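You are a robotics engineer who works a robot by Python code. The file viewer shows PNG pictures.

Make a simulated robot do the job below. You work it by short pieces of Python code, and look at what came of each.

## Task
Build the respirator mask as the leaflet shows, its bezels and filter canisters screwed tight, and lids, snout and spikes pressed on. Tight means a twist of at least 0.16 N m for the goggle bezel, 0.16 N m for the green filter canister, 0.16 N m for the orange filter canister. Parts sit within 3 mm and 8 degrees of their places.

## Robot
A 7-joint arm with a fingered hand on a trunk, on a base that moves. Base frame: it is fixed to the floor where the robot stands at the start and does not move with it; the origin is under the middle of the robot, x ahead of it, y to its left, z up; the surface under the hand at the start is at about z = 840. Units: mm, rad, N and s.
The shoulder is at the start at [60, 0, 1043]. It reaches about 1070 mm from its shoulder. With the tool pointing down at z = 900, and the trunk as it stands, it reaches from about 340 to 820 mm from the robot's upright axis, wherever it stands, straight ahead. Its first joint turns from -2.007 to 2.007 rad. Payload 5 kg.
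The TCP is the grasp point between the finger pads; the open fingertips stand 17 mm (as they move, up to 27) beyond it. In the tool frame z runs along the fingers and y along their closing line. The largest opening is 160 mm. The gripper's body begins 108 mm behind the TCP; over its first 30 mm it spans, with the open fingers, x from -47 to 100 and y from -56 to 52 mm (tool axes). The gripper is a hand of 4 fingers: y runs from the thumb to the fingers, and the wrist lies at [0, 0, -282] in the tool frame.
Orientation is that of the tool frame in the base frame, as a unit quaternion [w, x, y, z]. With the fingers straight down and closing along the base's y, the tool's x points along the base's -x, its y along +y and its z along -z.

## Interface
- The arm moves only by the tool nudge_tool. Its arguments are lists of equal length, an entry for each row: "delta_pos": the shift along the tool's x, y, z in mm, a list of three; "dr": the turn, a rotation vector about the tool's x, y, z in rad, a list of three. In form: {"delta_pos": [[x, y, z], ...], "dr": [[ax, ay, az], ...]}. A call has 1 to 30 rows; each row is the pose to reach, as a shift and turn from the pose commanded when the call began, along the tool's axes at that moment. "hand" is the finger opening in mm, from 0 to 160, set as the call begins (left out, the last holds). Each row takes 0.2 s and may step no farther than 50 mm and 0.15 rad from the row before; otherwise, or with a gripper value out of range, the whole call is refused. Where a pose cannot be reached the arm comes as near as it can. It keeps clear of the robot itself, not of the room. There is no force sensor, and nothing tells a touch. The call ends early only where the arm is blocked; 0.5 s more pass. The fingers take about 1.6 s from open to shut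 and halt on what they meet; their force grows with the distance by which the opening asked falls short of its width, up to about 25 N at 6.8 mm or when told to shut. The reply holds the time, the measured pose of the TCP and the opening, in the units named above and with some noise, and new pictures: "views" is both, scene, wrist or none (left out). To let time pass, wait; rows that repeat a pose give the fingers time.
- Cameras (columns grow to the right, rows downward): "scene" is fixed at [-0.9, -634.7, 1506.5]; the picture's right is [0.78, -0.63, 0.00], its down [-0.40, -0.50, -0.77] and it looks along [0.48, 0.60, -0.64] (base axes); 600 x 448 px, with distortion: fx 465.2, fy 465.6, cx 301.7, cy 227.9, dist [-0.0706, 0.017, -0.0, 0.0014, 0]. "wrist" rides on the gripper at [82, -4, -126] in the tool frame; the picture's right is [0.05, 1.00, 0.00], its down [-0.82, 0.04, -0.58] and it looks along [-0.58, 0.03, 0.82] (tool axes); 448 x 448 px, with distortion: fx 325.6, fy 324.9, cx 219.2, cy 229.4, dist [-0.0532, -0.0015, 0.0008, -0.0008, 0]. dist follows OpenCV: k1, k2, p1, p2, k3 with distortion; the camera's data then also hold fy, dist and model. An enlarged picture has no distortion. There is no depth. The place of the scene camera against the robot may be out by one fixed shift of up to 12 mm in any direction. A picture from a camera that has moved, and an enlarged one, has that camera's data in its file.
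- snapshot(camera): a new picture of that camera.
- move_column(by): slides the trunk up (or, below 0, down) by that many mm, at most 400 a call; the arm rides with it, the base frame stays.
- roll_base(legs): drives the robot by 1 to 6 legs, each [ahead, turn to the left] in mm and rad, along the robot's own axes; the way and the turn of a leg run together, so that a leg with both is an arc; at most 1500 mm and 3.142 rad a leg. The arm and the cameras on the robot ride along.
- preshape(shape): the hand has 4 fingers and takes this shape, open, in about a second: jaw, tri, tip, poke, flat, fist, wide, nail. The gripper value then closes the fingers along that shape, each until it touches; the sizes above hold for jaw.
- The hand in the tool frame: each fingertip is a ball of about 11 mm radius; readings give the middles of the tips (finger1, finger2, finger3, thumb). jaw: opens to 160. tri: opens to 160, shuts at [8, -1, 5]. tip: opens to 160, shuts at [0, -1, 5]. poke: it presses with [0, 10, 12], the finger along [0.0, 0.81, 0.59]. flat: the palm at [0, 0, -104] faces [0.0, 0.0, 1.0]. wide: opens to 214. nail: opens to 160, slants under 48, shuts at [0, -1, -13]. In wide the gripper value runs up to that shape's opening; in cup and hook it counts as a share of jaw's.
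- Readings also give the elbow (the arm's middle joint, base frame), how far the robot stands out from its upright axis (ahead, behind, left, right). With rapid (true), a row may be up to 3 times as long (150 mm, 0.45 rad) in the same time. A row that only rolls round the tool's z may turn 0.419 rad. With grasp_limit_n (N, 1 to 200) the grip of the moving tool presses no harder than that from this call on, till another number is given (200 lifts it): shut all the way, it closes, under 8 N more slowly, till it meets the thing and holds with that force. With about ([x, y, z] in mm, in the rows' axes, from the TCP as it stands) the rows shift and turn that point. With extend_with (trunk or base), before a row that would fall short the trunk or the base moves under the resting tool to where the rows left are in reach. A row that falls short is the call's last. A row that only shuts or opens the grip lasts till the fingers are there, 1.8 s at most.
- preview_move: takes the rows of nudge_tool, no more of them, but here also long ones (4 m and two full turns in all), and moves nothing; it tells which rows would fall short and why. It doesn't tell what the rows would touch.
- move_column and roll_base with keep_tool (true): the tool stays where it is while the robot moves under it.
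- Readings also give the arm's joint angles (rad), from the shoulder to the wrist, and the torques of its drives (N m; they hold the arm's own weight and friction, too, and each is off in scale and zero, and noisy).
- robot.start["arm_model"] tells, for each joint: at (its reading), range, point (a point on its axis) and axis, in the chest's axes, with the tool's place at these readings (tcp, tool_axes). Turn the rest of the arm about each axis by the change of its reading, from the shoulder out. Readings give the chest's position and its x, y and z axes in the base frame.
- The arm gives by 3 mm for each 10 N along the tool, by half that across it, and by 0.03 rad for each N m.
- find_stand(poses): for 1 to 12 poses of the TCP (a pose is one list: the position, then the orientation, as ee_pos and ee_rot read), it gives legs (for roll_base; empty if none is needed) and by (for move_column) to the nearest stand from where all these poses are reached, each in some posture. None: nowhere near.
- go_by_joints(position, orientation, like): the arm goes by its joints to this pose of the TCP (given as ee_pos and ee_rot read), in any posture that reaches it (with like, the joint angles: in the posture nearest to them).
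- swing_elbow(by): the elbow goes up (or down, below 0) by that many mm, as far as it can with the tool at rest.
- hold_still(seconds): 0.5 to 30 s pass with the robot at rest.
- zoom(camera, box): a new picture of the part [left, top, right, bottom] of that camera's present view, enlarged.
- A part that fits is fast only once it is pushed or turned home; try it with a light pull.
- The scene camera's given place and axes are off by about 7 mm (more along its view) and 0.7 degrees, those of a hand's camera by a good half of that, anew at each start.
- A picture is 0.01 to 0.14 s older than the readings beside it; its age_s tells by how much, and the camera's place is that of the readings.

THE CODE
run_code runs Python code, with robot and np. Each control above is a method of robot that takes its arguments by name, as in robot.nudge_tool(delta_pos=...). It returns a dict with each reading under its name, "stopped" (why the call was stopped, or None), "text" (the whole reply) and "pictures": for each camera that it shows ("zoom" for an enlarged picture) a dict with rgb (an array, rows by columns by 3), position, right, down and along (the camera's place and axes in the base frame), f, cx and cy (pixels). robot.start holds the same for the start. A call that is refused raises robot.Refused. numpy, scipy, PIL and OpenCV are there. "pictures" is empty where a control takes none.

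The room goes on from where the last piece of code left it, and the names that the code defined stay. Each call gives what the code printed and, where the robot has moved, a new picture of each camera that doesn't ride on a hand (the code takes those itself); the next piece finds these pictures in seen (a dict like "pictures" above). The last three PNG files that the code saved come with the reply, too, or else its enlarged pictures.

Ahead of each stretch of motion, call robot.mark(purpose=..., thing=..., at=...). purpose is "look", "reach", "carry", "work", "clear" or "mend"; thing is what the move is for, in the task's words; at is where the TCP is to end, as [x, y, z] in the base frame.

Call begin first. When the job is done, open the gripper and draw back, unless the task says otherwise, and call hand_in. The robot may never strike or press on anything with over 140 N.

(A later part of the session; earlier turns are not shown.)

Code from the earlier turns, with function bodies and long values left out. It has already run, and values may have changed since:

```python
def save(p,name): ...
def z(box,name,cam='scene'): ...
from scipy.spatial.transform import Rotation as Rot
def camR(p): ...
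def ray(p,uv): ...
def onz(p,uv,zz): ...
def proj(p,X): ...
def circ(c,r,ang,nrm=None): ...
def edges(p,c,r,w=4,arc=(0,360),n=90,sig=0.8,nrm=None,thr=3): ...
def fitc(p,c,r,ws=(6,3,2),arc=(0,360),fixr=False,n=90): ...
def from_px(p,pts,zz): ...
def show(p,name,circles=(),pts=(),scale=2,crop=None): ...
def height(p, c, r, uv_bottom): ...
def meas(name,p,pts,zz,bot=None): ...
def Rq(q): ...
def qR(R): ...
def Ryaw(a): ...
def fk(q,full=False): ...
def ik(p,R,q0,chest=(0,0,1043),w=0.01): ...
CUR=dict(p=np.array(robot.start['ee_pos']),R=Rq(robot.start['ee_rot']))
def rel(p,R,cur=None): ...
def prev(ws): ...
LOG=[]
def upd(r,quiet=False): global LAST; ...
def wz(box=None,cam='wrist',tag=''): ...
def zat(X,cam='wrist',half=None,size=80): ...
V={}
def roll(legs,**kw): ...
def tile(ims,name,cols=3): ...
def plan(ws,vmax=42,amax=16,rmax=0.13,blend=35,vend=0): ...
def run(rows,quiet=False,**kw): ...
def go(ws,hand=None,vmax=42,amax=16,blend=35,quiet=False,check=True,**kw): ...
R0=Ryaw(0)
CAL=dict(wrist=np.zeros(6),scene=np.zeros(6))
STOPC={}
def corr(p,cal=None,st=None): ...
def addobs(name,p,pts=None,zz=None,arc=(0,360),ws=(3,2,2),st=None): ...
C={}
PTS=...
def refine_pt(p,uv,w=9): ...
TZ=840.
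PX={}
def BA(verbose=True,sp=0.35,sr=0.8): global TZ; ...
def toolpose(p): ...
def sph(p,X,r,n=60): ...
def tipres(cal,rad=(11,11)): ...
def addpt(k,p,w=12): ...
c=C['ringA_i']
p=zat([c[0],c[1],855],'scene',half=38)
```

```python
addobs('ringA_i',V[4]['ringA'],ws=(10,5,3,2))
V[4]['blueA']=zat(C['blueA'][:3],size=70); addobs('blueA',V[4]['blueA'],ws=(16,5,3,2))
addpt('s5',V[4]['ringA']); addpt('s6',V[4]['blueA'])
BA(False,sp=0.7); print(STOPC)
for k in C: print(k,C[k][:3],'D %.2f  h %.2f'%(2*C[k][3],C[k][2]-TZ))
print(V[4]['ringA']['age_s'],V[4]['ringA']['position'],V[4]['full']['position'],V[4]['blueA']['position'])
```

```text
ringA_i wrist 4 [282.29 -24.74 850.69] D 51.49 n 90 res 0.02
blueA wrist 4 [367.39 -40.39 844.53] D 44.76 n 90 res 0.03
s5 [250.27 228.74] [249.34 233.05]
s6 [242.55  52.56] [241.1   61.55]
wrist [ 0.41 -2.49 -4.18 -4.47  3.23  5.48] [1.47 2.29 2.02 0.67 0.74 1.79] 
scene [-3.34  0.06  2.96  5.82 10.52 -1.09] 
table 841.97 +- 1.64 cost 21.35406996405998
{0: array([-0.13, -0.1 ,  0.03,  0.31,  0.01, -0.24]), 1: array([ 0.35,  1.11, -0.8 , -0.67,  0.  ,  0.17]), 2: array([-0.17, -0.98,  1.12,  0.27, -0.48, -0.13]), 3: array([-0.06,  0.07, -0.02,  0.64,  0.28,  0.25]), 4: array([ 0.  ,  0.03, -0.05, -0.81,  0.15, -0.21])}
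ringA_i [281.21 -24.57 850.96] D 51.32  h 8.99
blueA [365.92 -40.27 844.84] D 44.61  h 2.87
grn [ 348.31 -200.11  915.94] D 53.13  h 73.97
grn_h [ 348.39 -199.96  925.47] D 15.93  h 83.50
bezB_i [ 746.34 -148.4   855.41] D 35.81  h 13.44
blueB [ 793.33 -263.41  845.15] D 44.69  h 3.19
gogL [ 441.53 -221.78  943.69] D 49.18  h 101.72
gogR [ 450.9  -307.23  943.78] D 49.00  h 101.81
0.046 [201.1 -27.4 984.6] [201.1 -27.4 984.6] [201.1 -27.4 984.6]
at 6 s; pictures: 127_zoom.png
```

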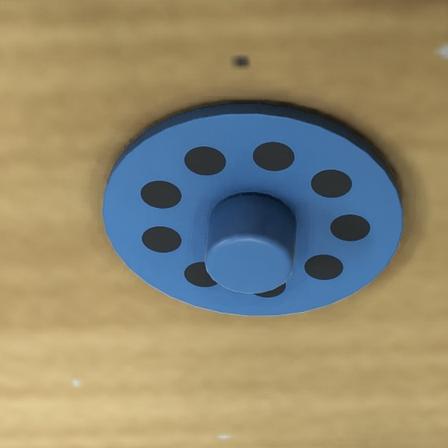

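```python
for s in range(5):
    p=V[s]['full']; ee,eR=toolpose(p); o=eR.apply([82,-4,-126])
    print(s,'cmd',p['cmd'],'ee-cmd',p['ee']-p['cmd'],'cam-cmd',p['position']-o-p['cmd'],'BA-cmd',p['position']+STOPC[s][3:]-o-p['cmd'],'rot',(eR*p['cR'].inv()).as_rotvec()*1000)
for l in LOG:
    a,b=fk(np.array(l['joint angles'])); A=np.array(l['chest axes']).T
    print(A@a+l['chest position']-l['cmd'], l['chest position'])
```

```text
0 cmd [ 599.2 -192.8 1120.7] ee-cmd [0. 0. 0.] cam-cmd [ 0.   1.4 -0.7] BA-cmd [ 0.31  1.41 -0.94] rot [ 0. -0. -0.]
1 cmd [ 451.67 -190.36 1121.5 ] ee-cmd [-0.27  0.06 -0.4 ] cam-cmd [ 0.38 -0.2  -1.77] BA-cmd [-0.29 -0.19 -1.6 ] rot [-1.05 -2.81  0.72]
2 cmd [ 330.  -95. 1010.] ee-cmd [-0.1 -1.9 -0.4] cam-cmd [-0.43 -0.23 -1.03] BA-cmd [-0.16 -0.71 -1.16] rot [-1.05  0.28 -0.01]
3 cmd [281.07 -23.82 885.  ] ee-cmd [-2.17  0.82  1.5 ] cam-cmd [-1.04  1.55 -0.08] BA-cmd [-0.4   1.82  0.17] rot [ 0.47 -0.27  0.8 ]
4 cmd [281.28 -23.55 858.5 ] ee-cmd [-0.48 -0.15  0.8 ] cam-cmd [1.76 0.27 0.07] BA-cmd [ 0.95  0.42 -0.14] rot [-0.17  0.41  1.7 ]
[-0.68 -0.59  0.76] [-147.6, 1.2, 1043.8]
[-0.   -2.65 -0.37] [-146.3, -0.6, 1042.8]
[-0.91  0.38  1.65] [-146.6, -0.5, 1042.8]
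[ 1.38 -1.29  1.52] [-146.6, -0.4, 1042.8]
at 6 s; pictures: none, as the robot has not moved
```

```python
p=CUR['p']+[-0.5,-0.3,-1.5]
r=run([(p,R0)],hand=0,grasp_limit_n=8)
V[5]=dict(full=wz()); V[5]['ringA']=zat(c[:3],size=130)
show(corr(V[5]['ringA']),'a.png',[(C['ringA_i'][:3],C['ringA_i'][3])])
p=zat([c[0],c[1],855],'scene',half=38); show(p,'b.png',scale=1.5)
```

```text
t 6.8 stop None pos [280.8, -24.8, 858.7] err [ 0.02 -0.95  1.7 ] rot(mrad) [6. 0. 2.] grip 80.3
   tips [[30.3, 50.2, 6.4], [0.0, 49.3, 7.2], [-30.0, 49.7, 6.6], [-0.1, -54.1, 3.9]] 
   q [0.155, 0.138, 0.089, 2.325, -0.218, 0.789, -1.834] tau [0.95, -12.0, -1.11, -8.42, -0.18, 0.13, -0.27]
at 7 s; pictures: scene, a.png, b.png
```

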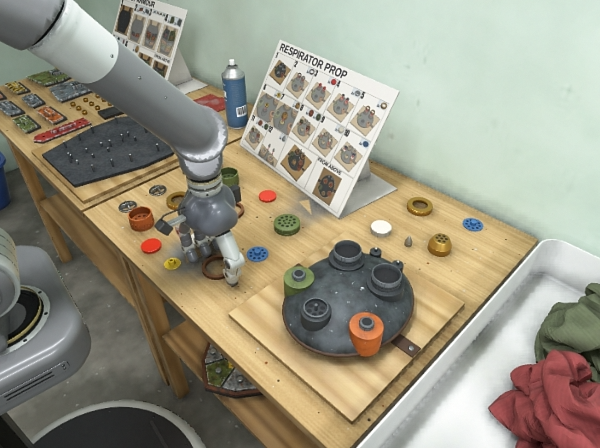

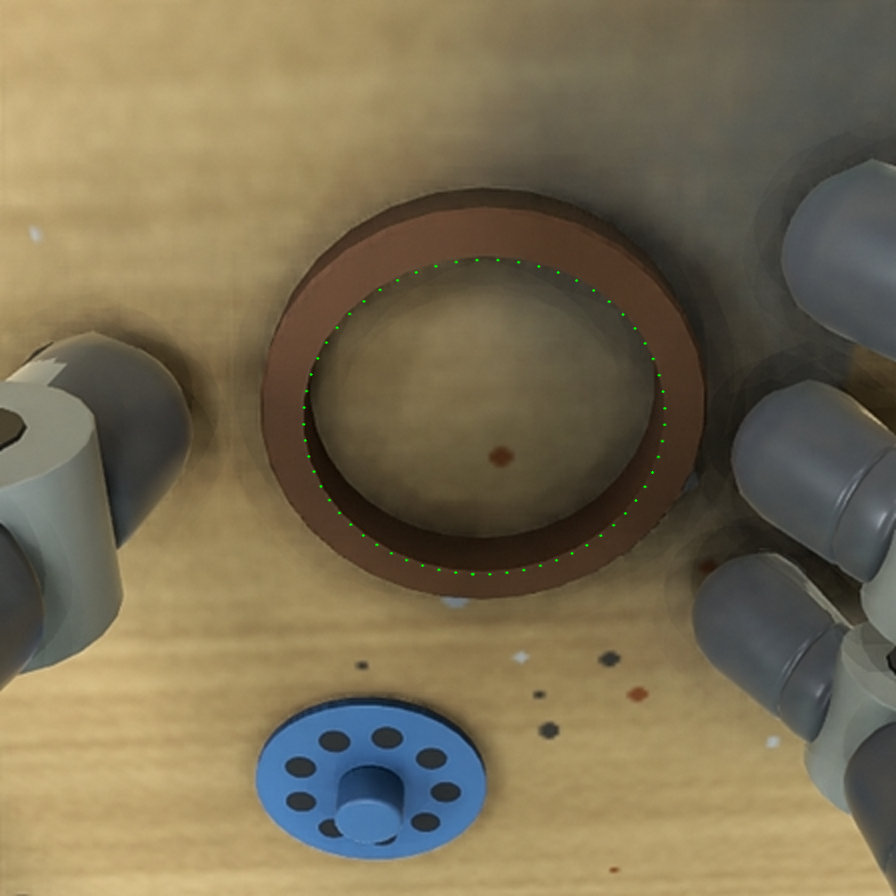

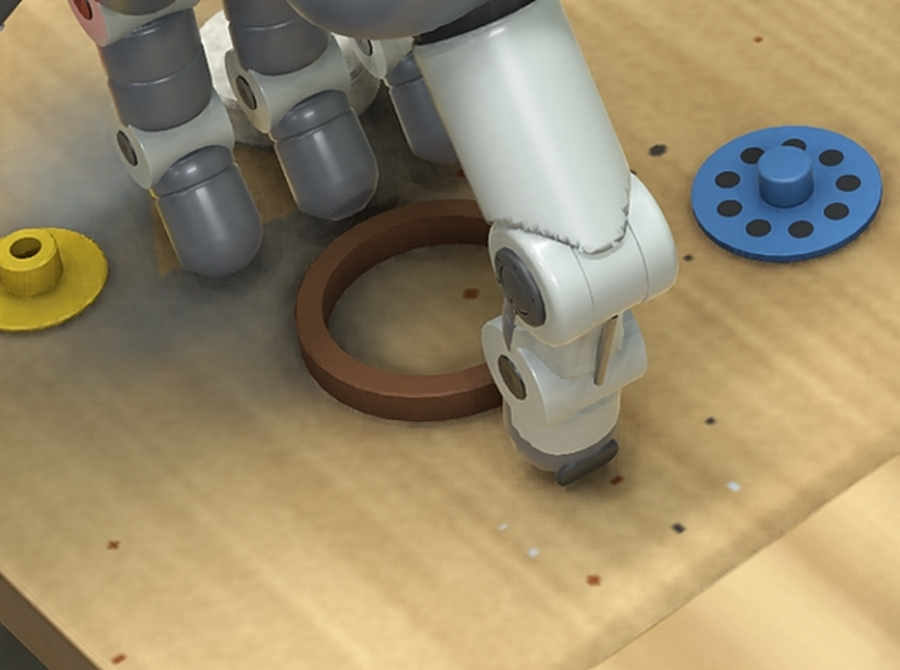

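```python
r=run([(CUR['p'],R0)],hand=0)
V[6]=dict(full=wz()); V[6]['ringA']=zat(c[:3],size=130)
show(corr(V[6]['ringA']),'a.png',[(C['ringA_i'][:3],C['ringA_i'][3])])
p=zat([c[0],c[1],855],'scene',half=38); show(p,'b.png',scale=1.5)
```

```text
t 7.7 stop None pos [280.8, -24.8, 858.9] err [ 0.02 -0.95  1.9 ] rot(mrad) [6. 0. 2.] grip 57.5
   tips [[29.6, 39.6, 5.8], [-0.2, 40.5, 6.1], [-29.7, 38.2, 6.2], [0.0, -41.6, 5.2]] 
   q [0.157, 0.136, 0.089, 2.325, -0.218, 0.791, -1.836] tau [0.15, -11.91, -1.24, -7.77, -0.31, 0.16, -0.18]
at 8 s; pictures: scene, a.png, b.png
```

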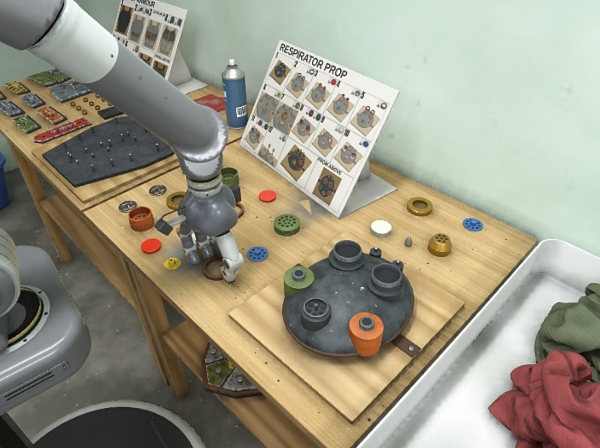

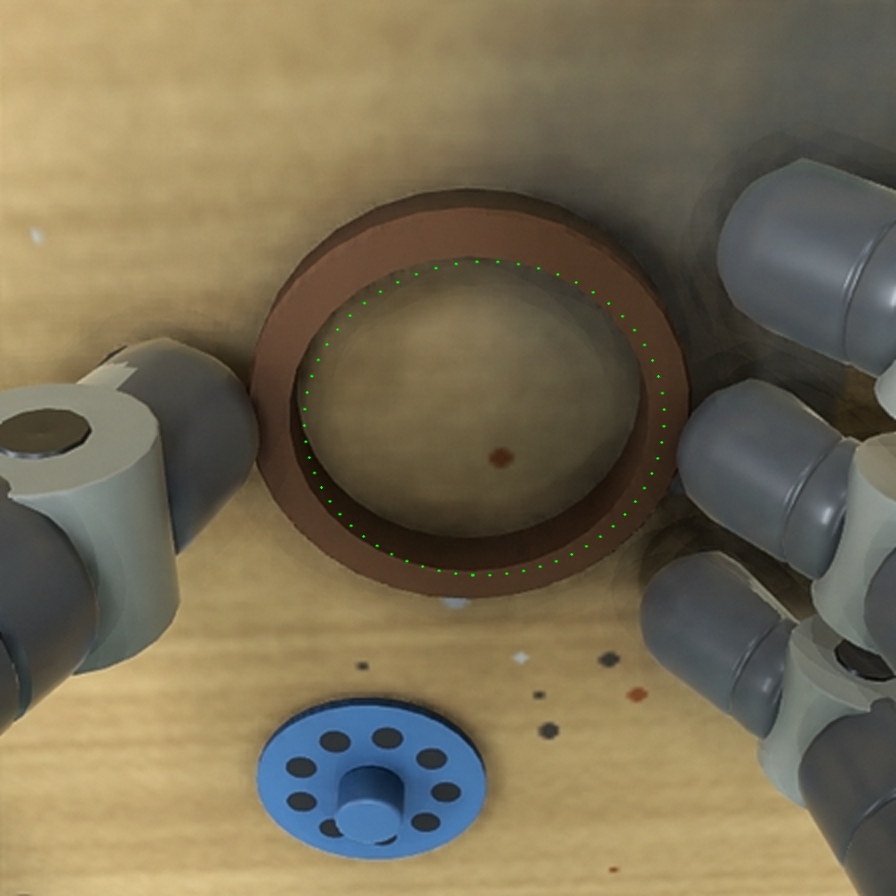

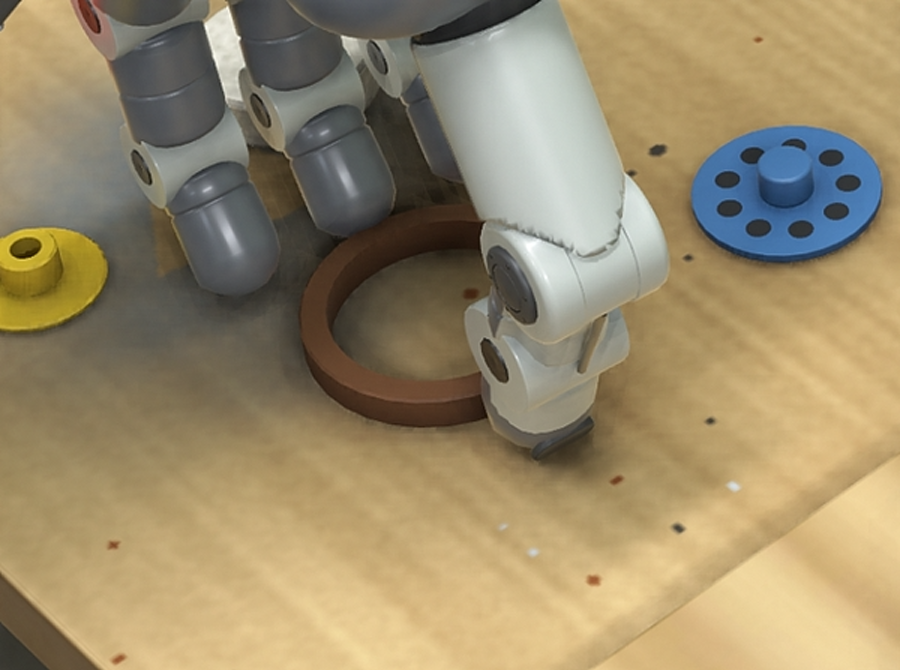

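```python
g=C['gogL']
robot.mark(purpose='carry',thing='first gasket ring',at=[float(g[0]),float(g[1]),945])
p=CUR['p'].copy()
r=run([(p+[0,0,h],R0) for h in (5,13,25,42,60,72)])
V[7]=dict(full=wz()); V[7]['ringA']=zat(CUR['p']+[0,0,-10],size=130)
show(corr(V[7]['ringA']),'a.png')
p=zat(CUR['p']+[0,0,-5],'scene',half=38); show(p,'b.png',scale=1.5)
```

```text
t 9.4 stop None pos [281.2, -25.1, 927.8] err [ 0.42 -1.25 -1.2 ] rot(mrad) [-2.  0.  2.] grip 42.0
   tips [[29.8, 14.7, 5.6], [-0.1, 40.4, 5.7], [-29.8, 14.9, 5.7], [-0.3, -41.1, 4.4]] 
   q [0.155, 0.005, 0.087, 2.258, -0.276, 1.026, -1.913] tau [-0.6, -11.21, -1.1, -11.1, 0.1, 0.26, -0.15]
at 12 s; pictures: scene, a.png, b.png
```

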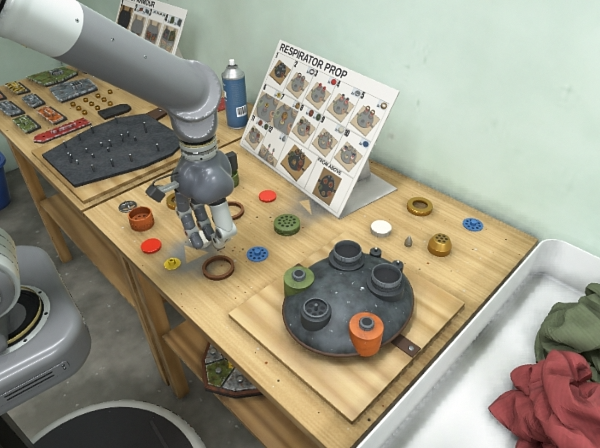

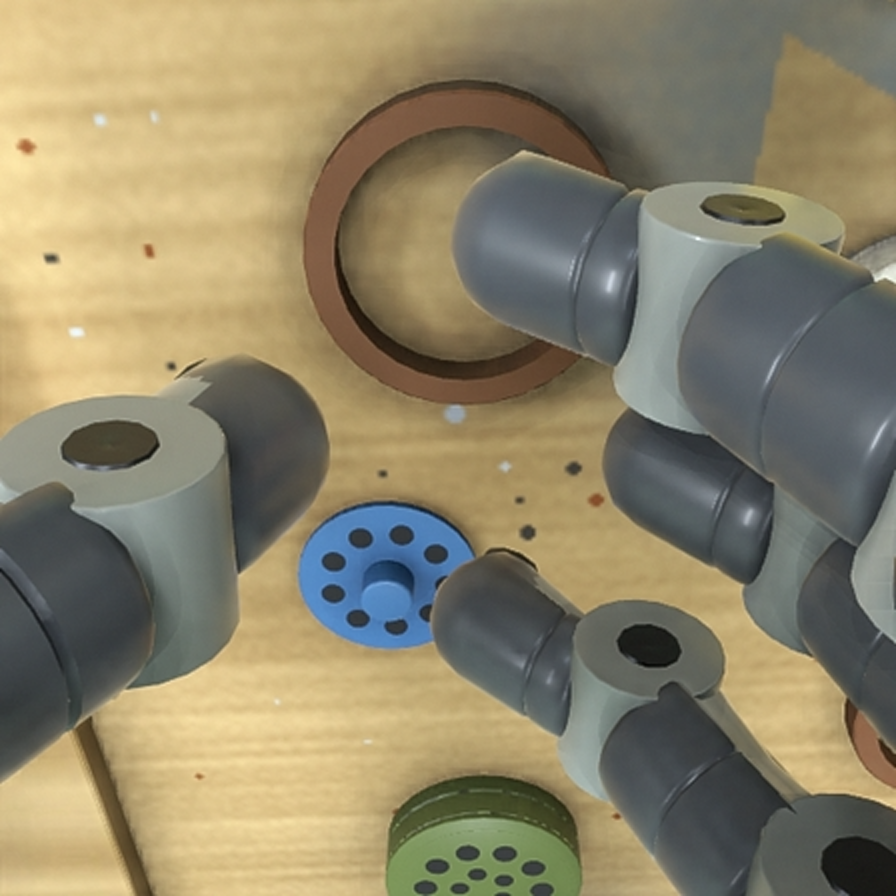

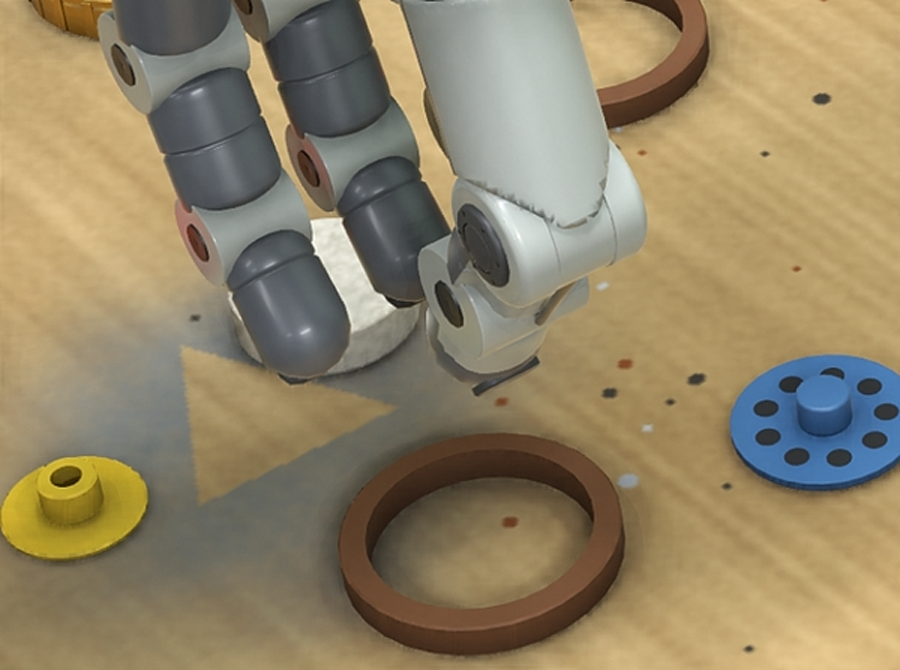

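```python
def find(name_or_c,r=None,size=None,cam='wrist',ws=(14,6,3,2),arc=(0,360),fixr=False,st=None):
    c=np.array(name_or_c,float)[:3]
    p=zat(c,cam,size=size or 2*r+25); pc=corr(p,st=st)
    c2,r2,e,m=fitc(pc,c,r,ws=ws,arc=arc,fixr=fixr)
    print('found',c2,'D %.2f n %d res %.2f'%(2*r2,len(e),m)); return c2,r2,pc
c,_,pc=find(C['ringA_i'][:3]+[0,-2,0],25.66,cam='scene')
robot.mark(purpose='mend',thing='first gasket ring',at=[float(c[0]),float(c[1]+1),857.5])
r=go([([c[0],c[1]+1,880],R0),([c[0],c[1]+1,857.5],R0)],hand=80,vmax=14,amax=8)
```

```text
found [281.15 -26.46 850.96] D 51.37 n 90 res 0.04
t 13.7 stop None pos [281.5, -26.4, 859.5] err [ 0.35 -0.94  2.  ] rot(mrad) [6. 0. 2.] grip 78.7
   tips [[30.1, 50.0, 6.4], [0.5, 49.4, 5.7], [-30.1, 49.6, 6.2], [0.1, -52.7, 3.6]] 
   q [0.159, 0.138, 0.086, 2.325, -0.215, 0.791, -1.843] tau [-0.01, -11.73, -0.29, -7.62, 0.26, -0.13, -0.1]
at 14 s; pictures: scene, 150_zoom.png
```

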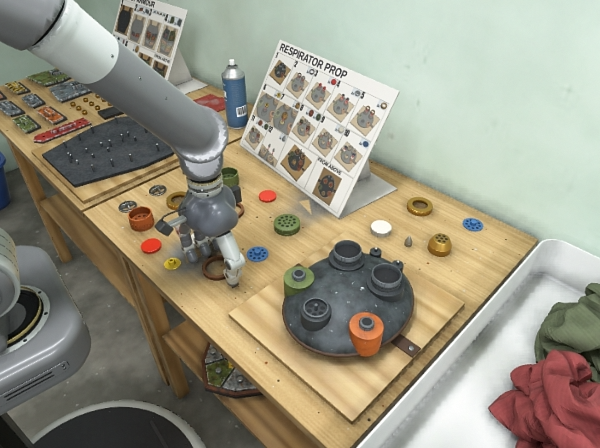

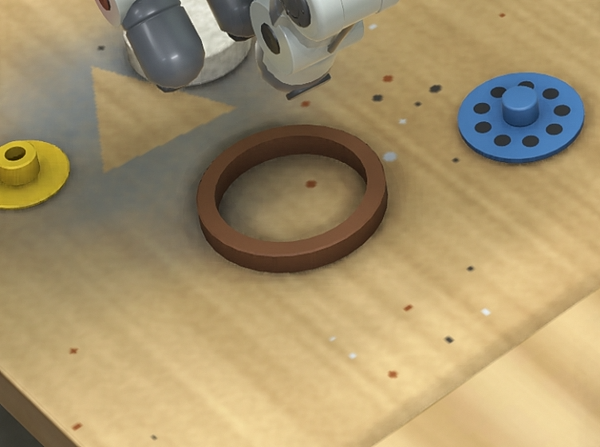

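```python
def grip(w,lim=None,n=1,quiet=False):
    kw={} if lim is None else dict(grasp_limit_n=lim)
    r=robot.nudge_tool(delta_pos=[[0,0,0]]*n,dr=[[0,0,0]]*n,hand=float(w),**kw)
    return upd(r,quiet)
def peek(dz=-8,size=130,half=38,circles=()):
    X=CUR['p']+[0,0,dz]
    a=corr(zat(X,size=size)); b=corr(zat(X,'scene',half=half))
    tile([show(a,None,circles,scale=1.5),show(b,None,circles,scale=1.5)],'a.png',2); return a,b
r=grip(0,12)
a,b=peek()
```

```text
t 14.6 stop None pos [280.9, -24.7, 858.0] err [-0.25  0.76  0.5 ] rot(mrad) [ 6. -2.  0.] grip 63.4
   tips [[30.1, 44.2, 6.1], [0.0, 42.2, 6.0], [-29.3, 43.2, 6.8], [-0.1, -43.1, 4.0]] 
   q [0.159, 0.138, 0.087, 2.325, -0.211, 0.791, -1.845] tau [1.09, -11.75, -2.0, -7.3, -0.49, -0.07, -0.2]
at 15 s; pictures: scene, a.png
```

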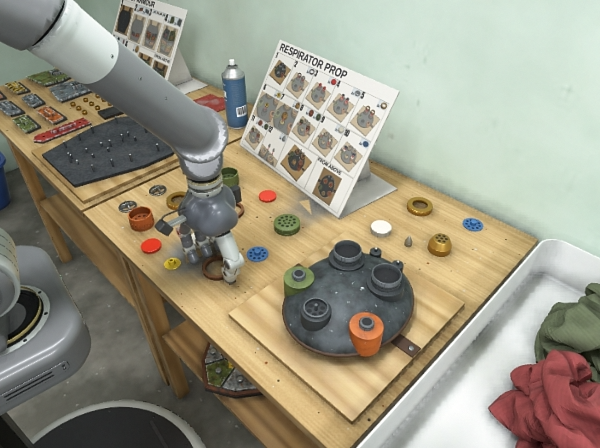

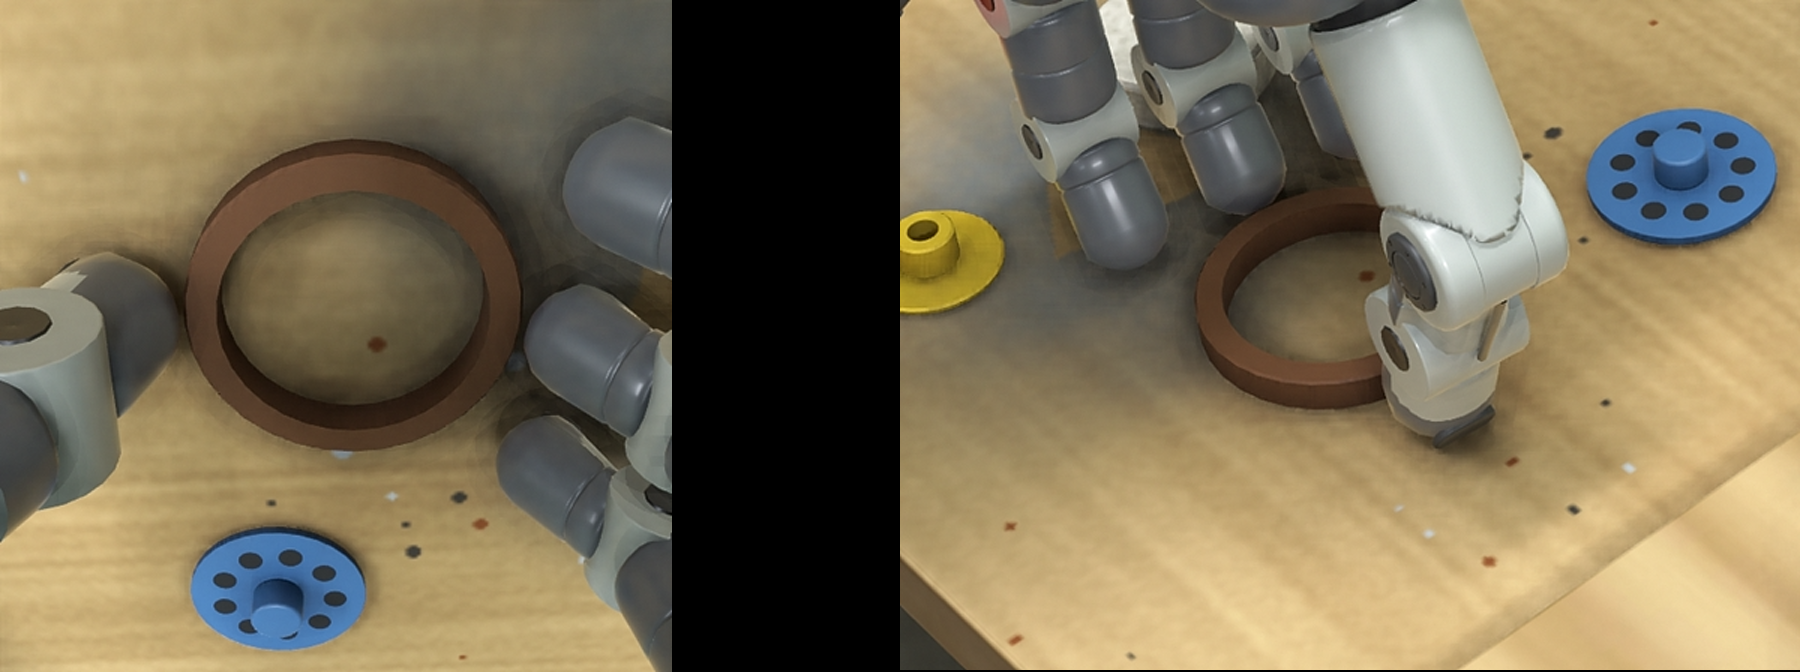

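```python
r=upd(robot.hold_still(seconds=1.2))
a,b=peek()
```

```text
t 15.8 stop None pos [280.9, -25.0, 858.3] err [-0.25  0.46  0.8 ] rot(mrad) [ 4. -4. -2.] grip 50.2
   tips [[30.1, 30.8, 6.5], [0.4, 40.7, 6.7], [-30.8, 27.9, 5.7], [0.0, -41.7, 3.7]] 
   q [0.157, 0.136, 0.086, 2.325, -0.215, 0.791, -1.84] tau [0.68, -10.76, -1.18, -6.9, -0.33, -0.07, -0.21]
at 16 s; pictures: scene, a.png
```

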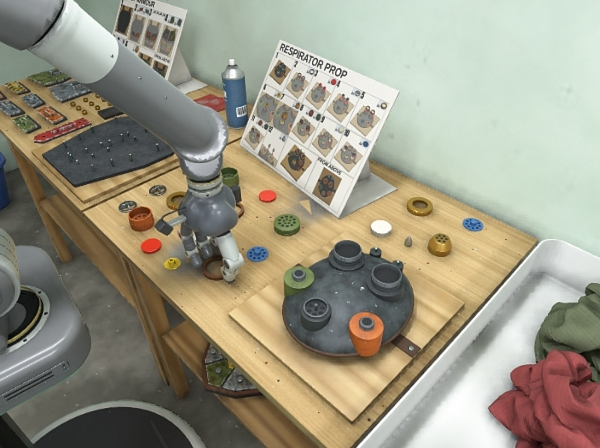

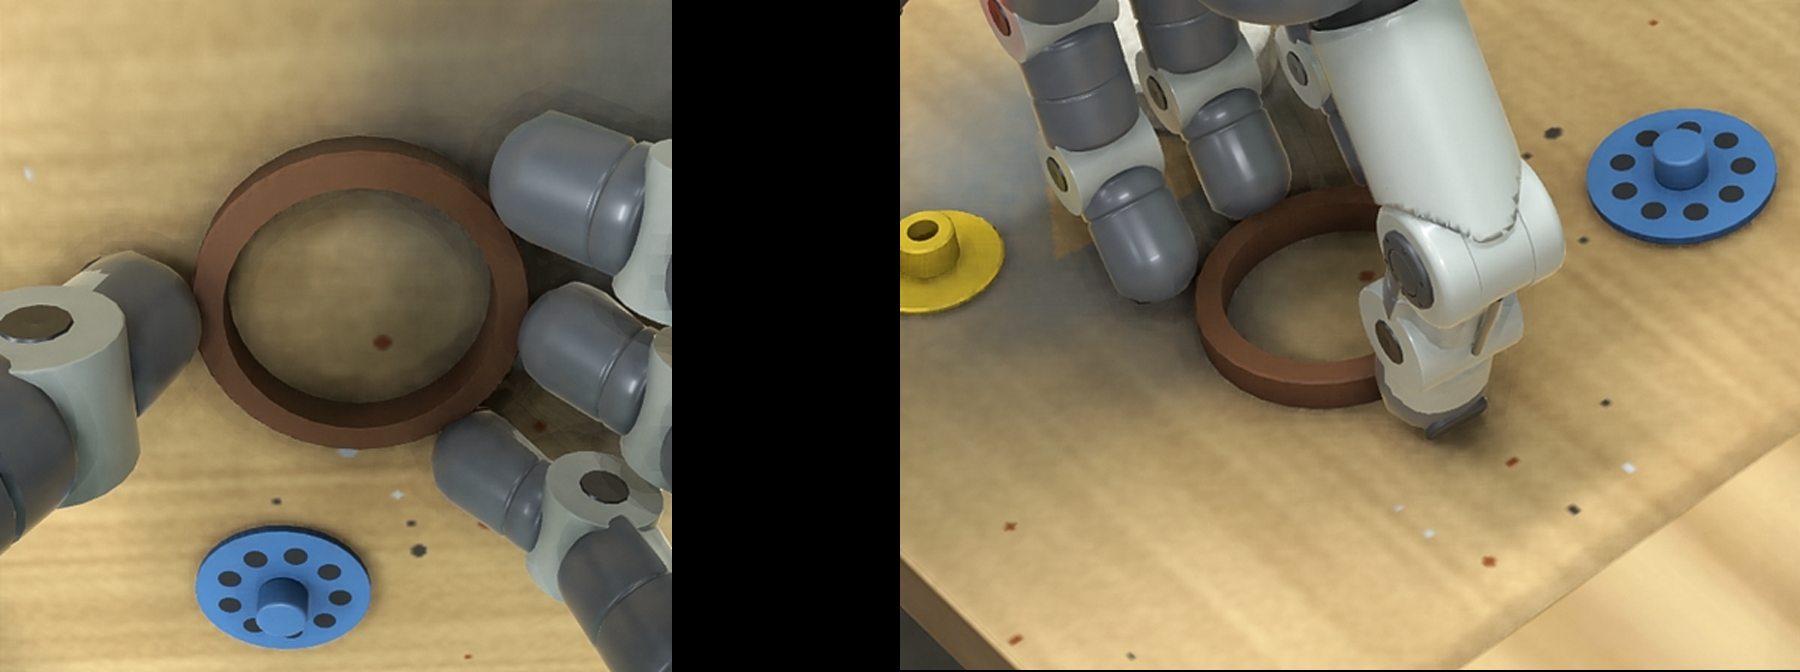

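```python
robot.mark(purpose='carry',thing='first gasket ring',at=[float(g[0]),float(g[1]),945])
p=CUR['p'].copy()
r=run([(p+[0,0,h],R0) for h in (0,0,0,4,10,18,28,36)])
a,b=peek()
```

```text
t 17.9 stop None pos [279.9, -26.9, 893.4] err [-1.25 -1.44 -0.1 ] rot(mrad) [ 0. -2.  0.] grip 32.7
   tips [[29.9, 24.1, 7.2], [0.1, 35.8, 5.7], [-31.0, 7.4, 7.6], [0.4, -34.9, 4.1]] 
   q [0.157, 0.063, 0.086, 2.297, -0.248, 0.911, -1.878] tau [-0.77, -11.74, -0.58, -9.24, 0.01, 0.31, -0.15]
at 19 s; pictures: scene, a.png
```

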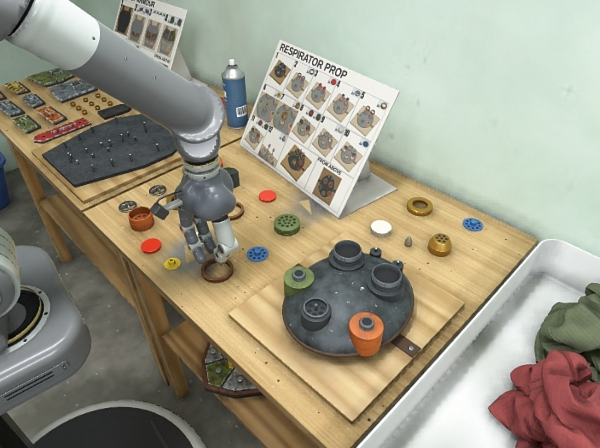

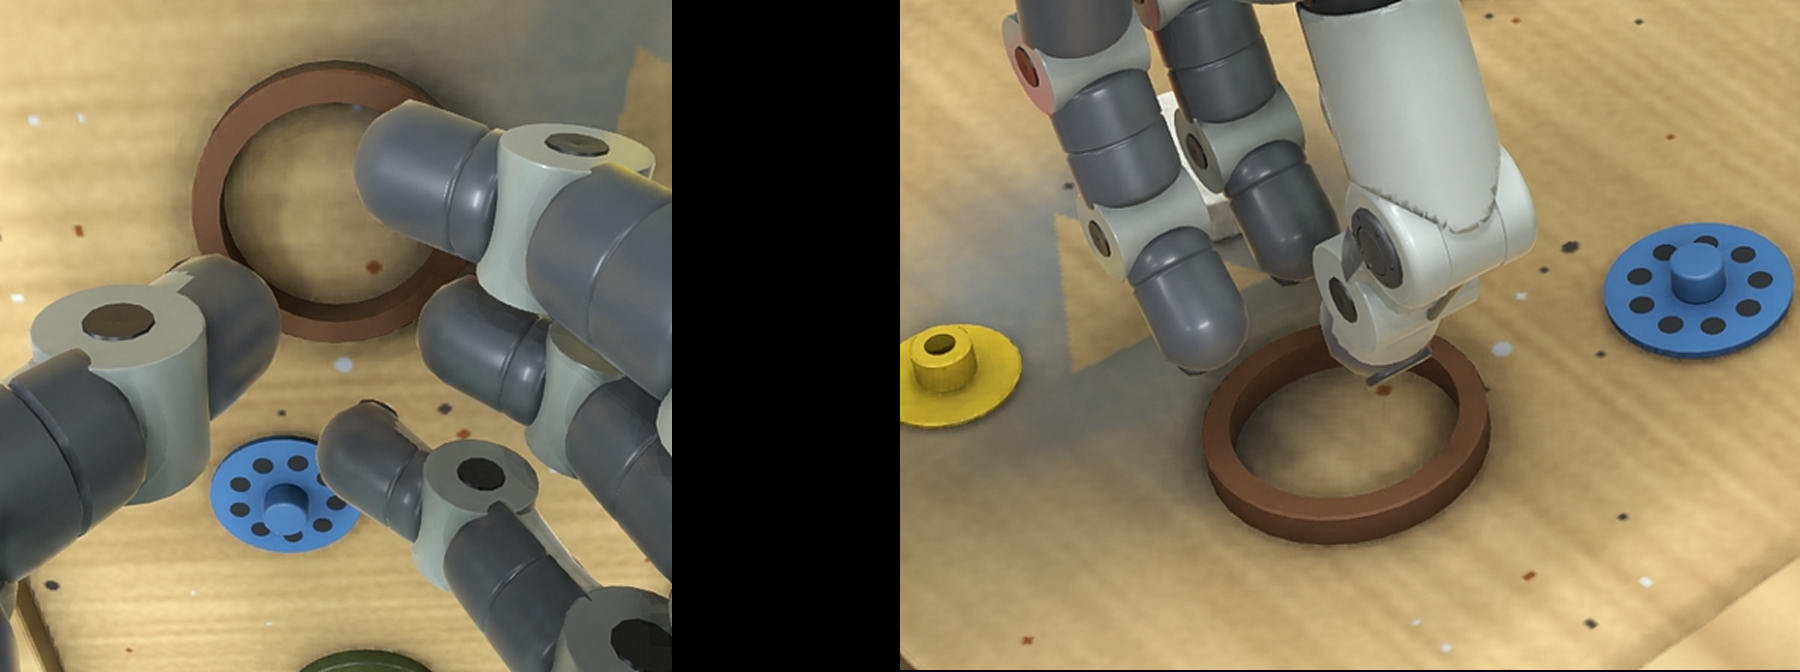

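```python
c,_,pc=find(np.array([275,-26,850.9]),25.66,cam='scene')
robot.mark(purpose='mend',thing='first gasket ring',at=[float(c[0]),float(c[1]+1),857])
r=upd(robot.preshape(shape='tip'))
print(r['text'])
show(corr(wz()),'b.png',[(c,25.66)])
```

```text
found [275.27 -25.72 850.9 ] D 52.69 n 44 res 0.27
t 20.1 stop None pos [279.8, -26.8, 893.1] err [-1.35 -1.34 -0.4 ] rot(mrad) [0. 0. 0.] grip 159.4
   tips [[30.8, 121.3, -12.3], [-0.4, 86.6, 8.6], [-29.9, 122.0, -13.0], [0.1, -87.9, 6.9]] 
   q [0.157, 0.063, 0.086, 2.297, -0.248, 0.911, -1.878] tau [-0.63, -12.32, -0.78, -9.79, 0.26, 0.17, -0.09]
t: 20.1
ee_pos: [279.8, -26.8, 893.1]
ee_rot: [0.0, 0.0, 1.0, 0.0]
grip_width: 159.4
shape: tip
fingertips: [[30.8, 121.3, -12.3], [-0.4, 86.6, 8.6], [-29.9, 122.0, -13.0], [0.1, -87.9, 6.9]]
joint angles: [0.157, 0.063, 0.086, 2.297, -0.248, 0.911, -1.878]
joint torques: [-0.63, -12.32, -0.78, -9.79, 0.26, 0.17, -0.09]
elbow: [-23.2, -9.2, 1428.0]
trunk travel left (down, up): [-652.0, 338.0]
robot x, y, heading: [-145.5, 3.6, 0.002]
stands out: [485.0, 302.0, 345.0, 345.0]
chest position: [-146.5, -0.5, 1042.8]
chest axes: [[1.0, 0.0013, 0.0], [-0.0013, 1.0, 0.0], [0.0, 0.0, 1.0]]
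at 20 s; pictures: scene, b.png
```

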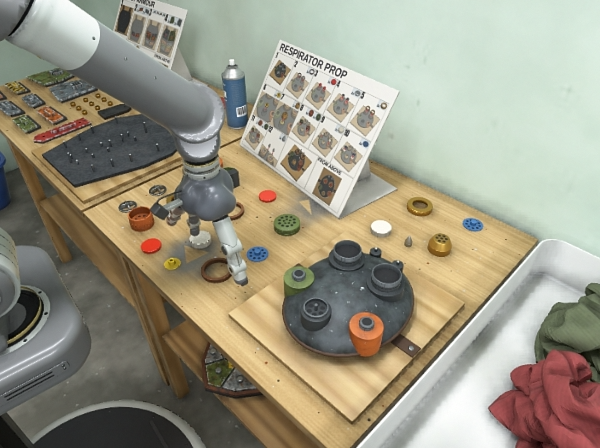

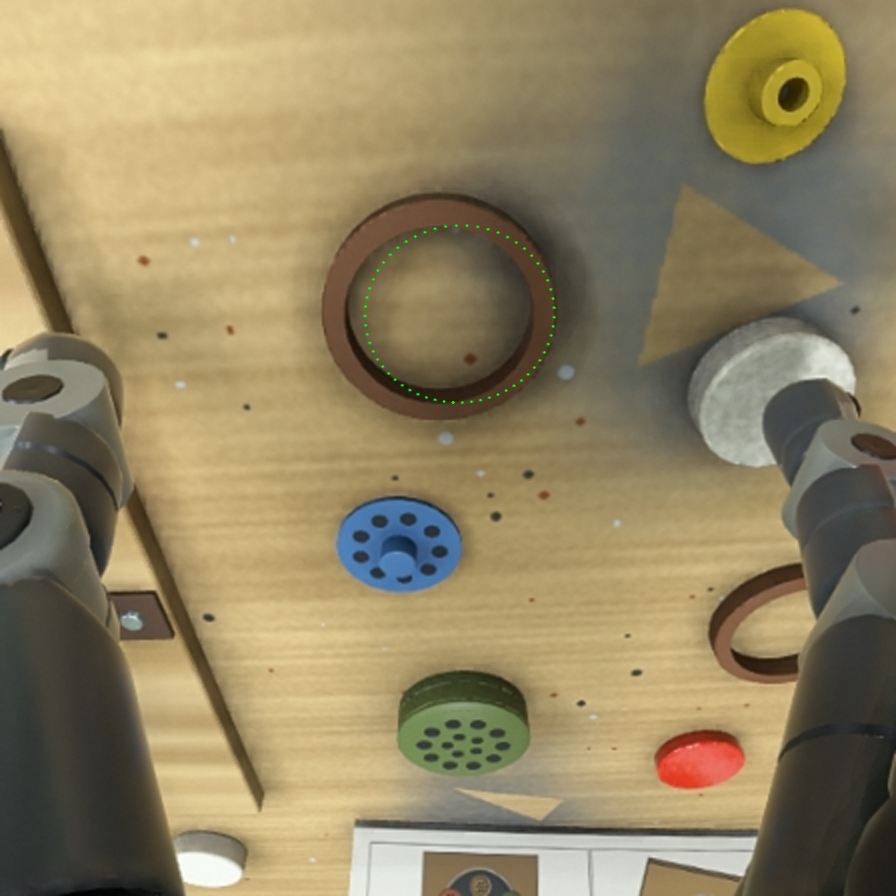

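```python
c,_,pc=find(np.array([274.5,-30.5,850.9]),25.66)
c2,_,pc=find(c,25.66,cam='scene',ws=(5,3,2))
c=(c+c2)/2
RT=Rot.from_rotvec([0.024,0,0])*R0
r=go([([c[0],c[1]+0.7,875],RT)],hand=76,vmax=8,amax=4)
a,b=peek(-15)
```

```text
found [275.99 -31.03 850.9 ] D 51.65 n 90 res 0.04
found [276.12 -30.68 850.9 ] D 51.32 n 80 res 0.05
t 21.4 stop None pos [276.5, -31.4, 874.9] err [ 0.45 -1.24 -0.1 ] rot(mrad) [-4.   -4.02  1.95] grip 95.4
   tips [[30.2, 125.4, -15.4], [0.3, 52.3, 5.5], [-30.3, 124.7, -14.9], [0.0, -63.5, 4.4]] 
   q [0.176, 0.091, 0.075, 2.327, -0.201, 0.841, -1.906] tau [0.63, -13.51, -0.54, -8.73, 0.09, 0.23, -0.23]
at 22 s; pictures: scene, a.png
```

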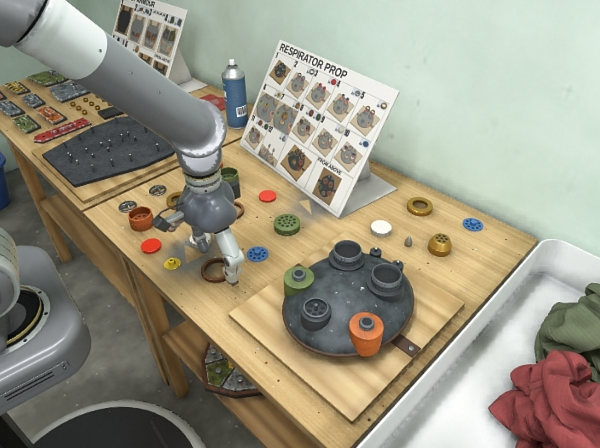

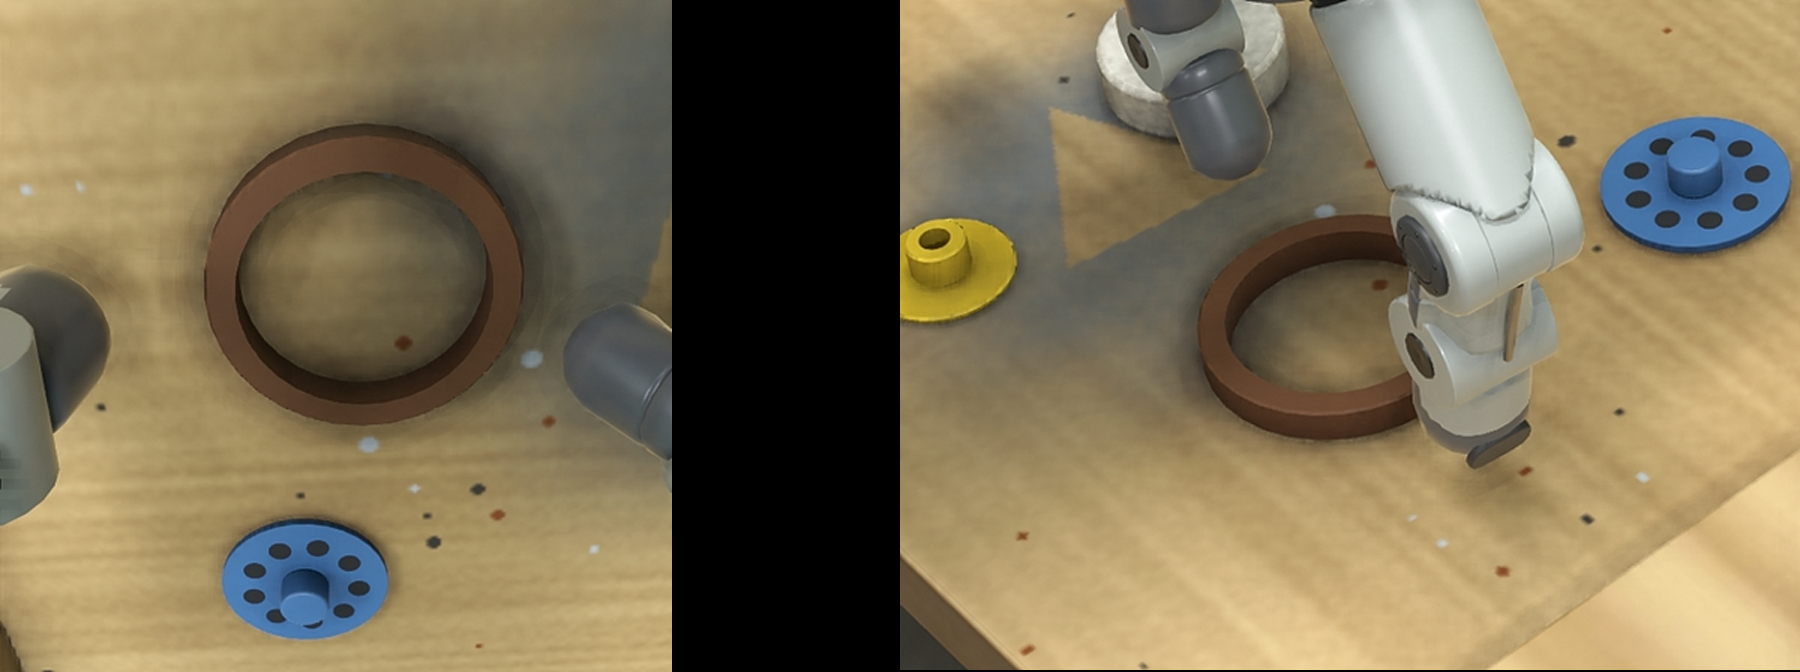

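```python
r=go([([c[0],c[1]+0.7,856.0],RT)],vmax=7,amax=4)
r=grip(0,10,n=6)
a,b=peek(-8)
```

```text
t 23.0 stop None pos [276.7, -31.9, 857.7] err [ 0.65 -1.74  1.7 ] rot(mrad) [-10.    -3.98  -2.05] grip 75.1
   tips [[30.2, 125.4, -15.4], [-0.1, 48.9, 6.8], [-30.0, 119.4, -9.9], [-0.4, -49.9, 3.6]] 
   q [0.173, 0.127, 0.073, 2.34, -0.195, 0.782, -1.876] tau [-0.46, -9.85, -0.9, -6.8, 0.36, 0.06, -0.28]
t 24.7 stop None pos [276.7, -31.7, 858.0] err [ 0.65 -1.54  2.  ] rot(mrad) [-10.    -3.98  -2.05] grip 58.9
   tips [[30.2, 125.4, -15.4], [0.1, 32.1, 6.2], [-29.8, 122.5, -13.4], [-0.4, -49.9, 3.6]] 
   q [0.173, 0.127, 0.073, 2.34, -0.194, 0.784, -1.878] tau [0.92, -9.89, -0.9, -6.6, 0.22, 0.11, -0.25]
at 25 s; pictures: scene, a.png
```

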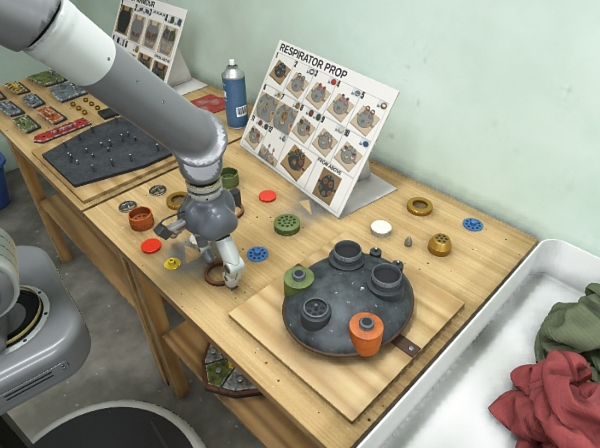

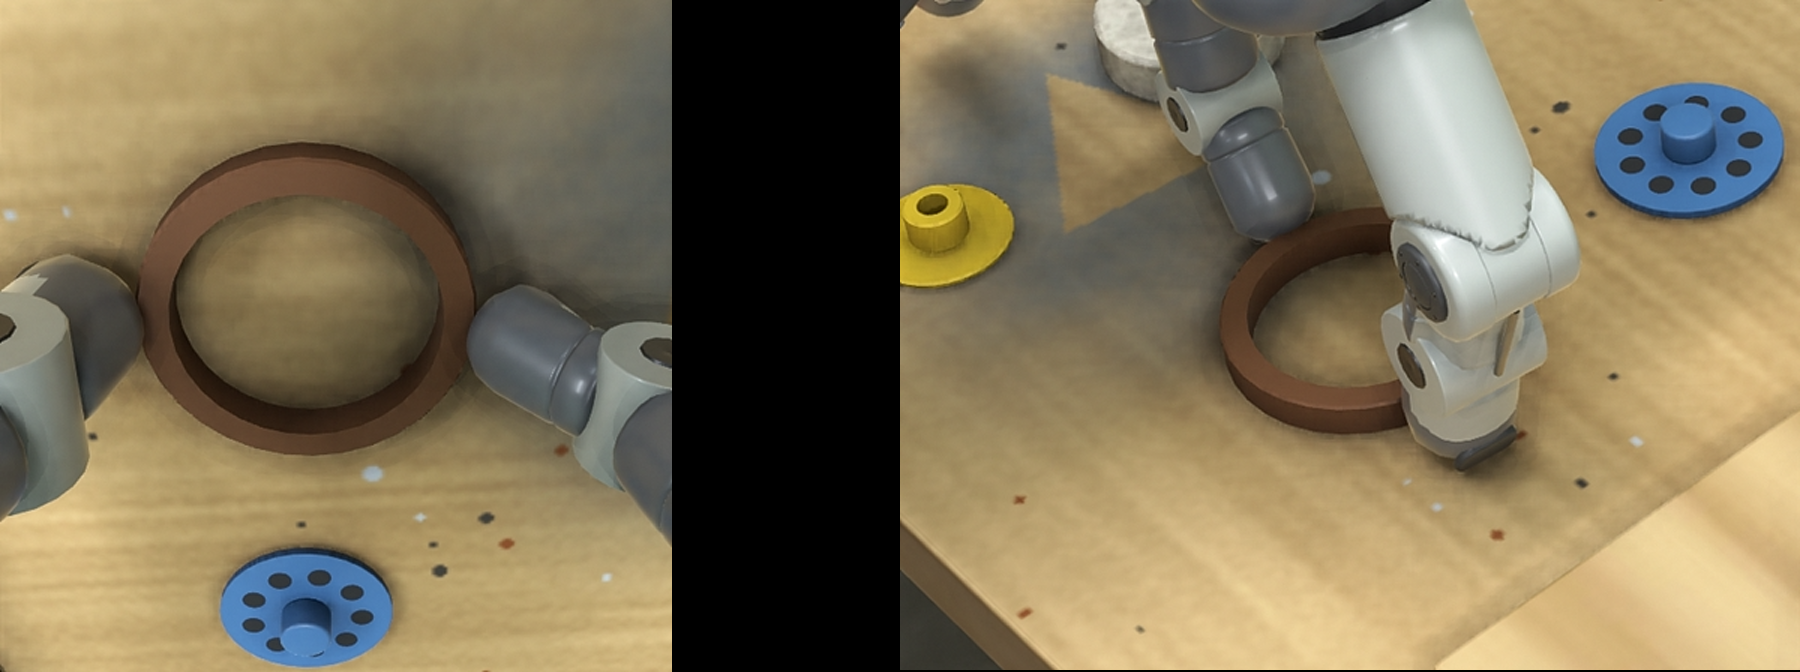

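```python
robot.mark(purpose='carry',thing='first gasket ring',at=[float(g[0]),float(g[1]),945])
p=CUR['p'].copy()
r=run([(p+[0,0,h],RT) for h in (2,4,7,11,15)])
a,b=peek()
```

```text
t 26.2 stop None pos [276.0, -31.6, 869.1] err [-0.05 -1.44 -1.9 ] rot(mrad) [-0.   -4.   -0.05] grip 37.9
   tips [[30.3, 110.8, -4.9], [-0.4, 17.1, 3.9], [-29.6, 111.2, -4.4], [0.6, -37.2, 2.8]] 
   q [0.18, 0.101, 0.077, 2.33, -0.188, 0.826, -1.909] tau [0.3, -11.81, -0.56, -8.84, 0.18, 0.27, -0.26]
at 28 s; pictures: scene, a.png
```

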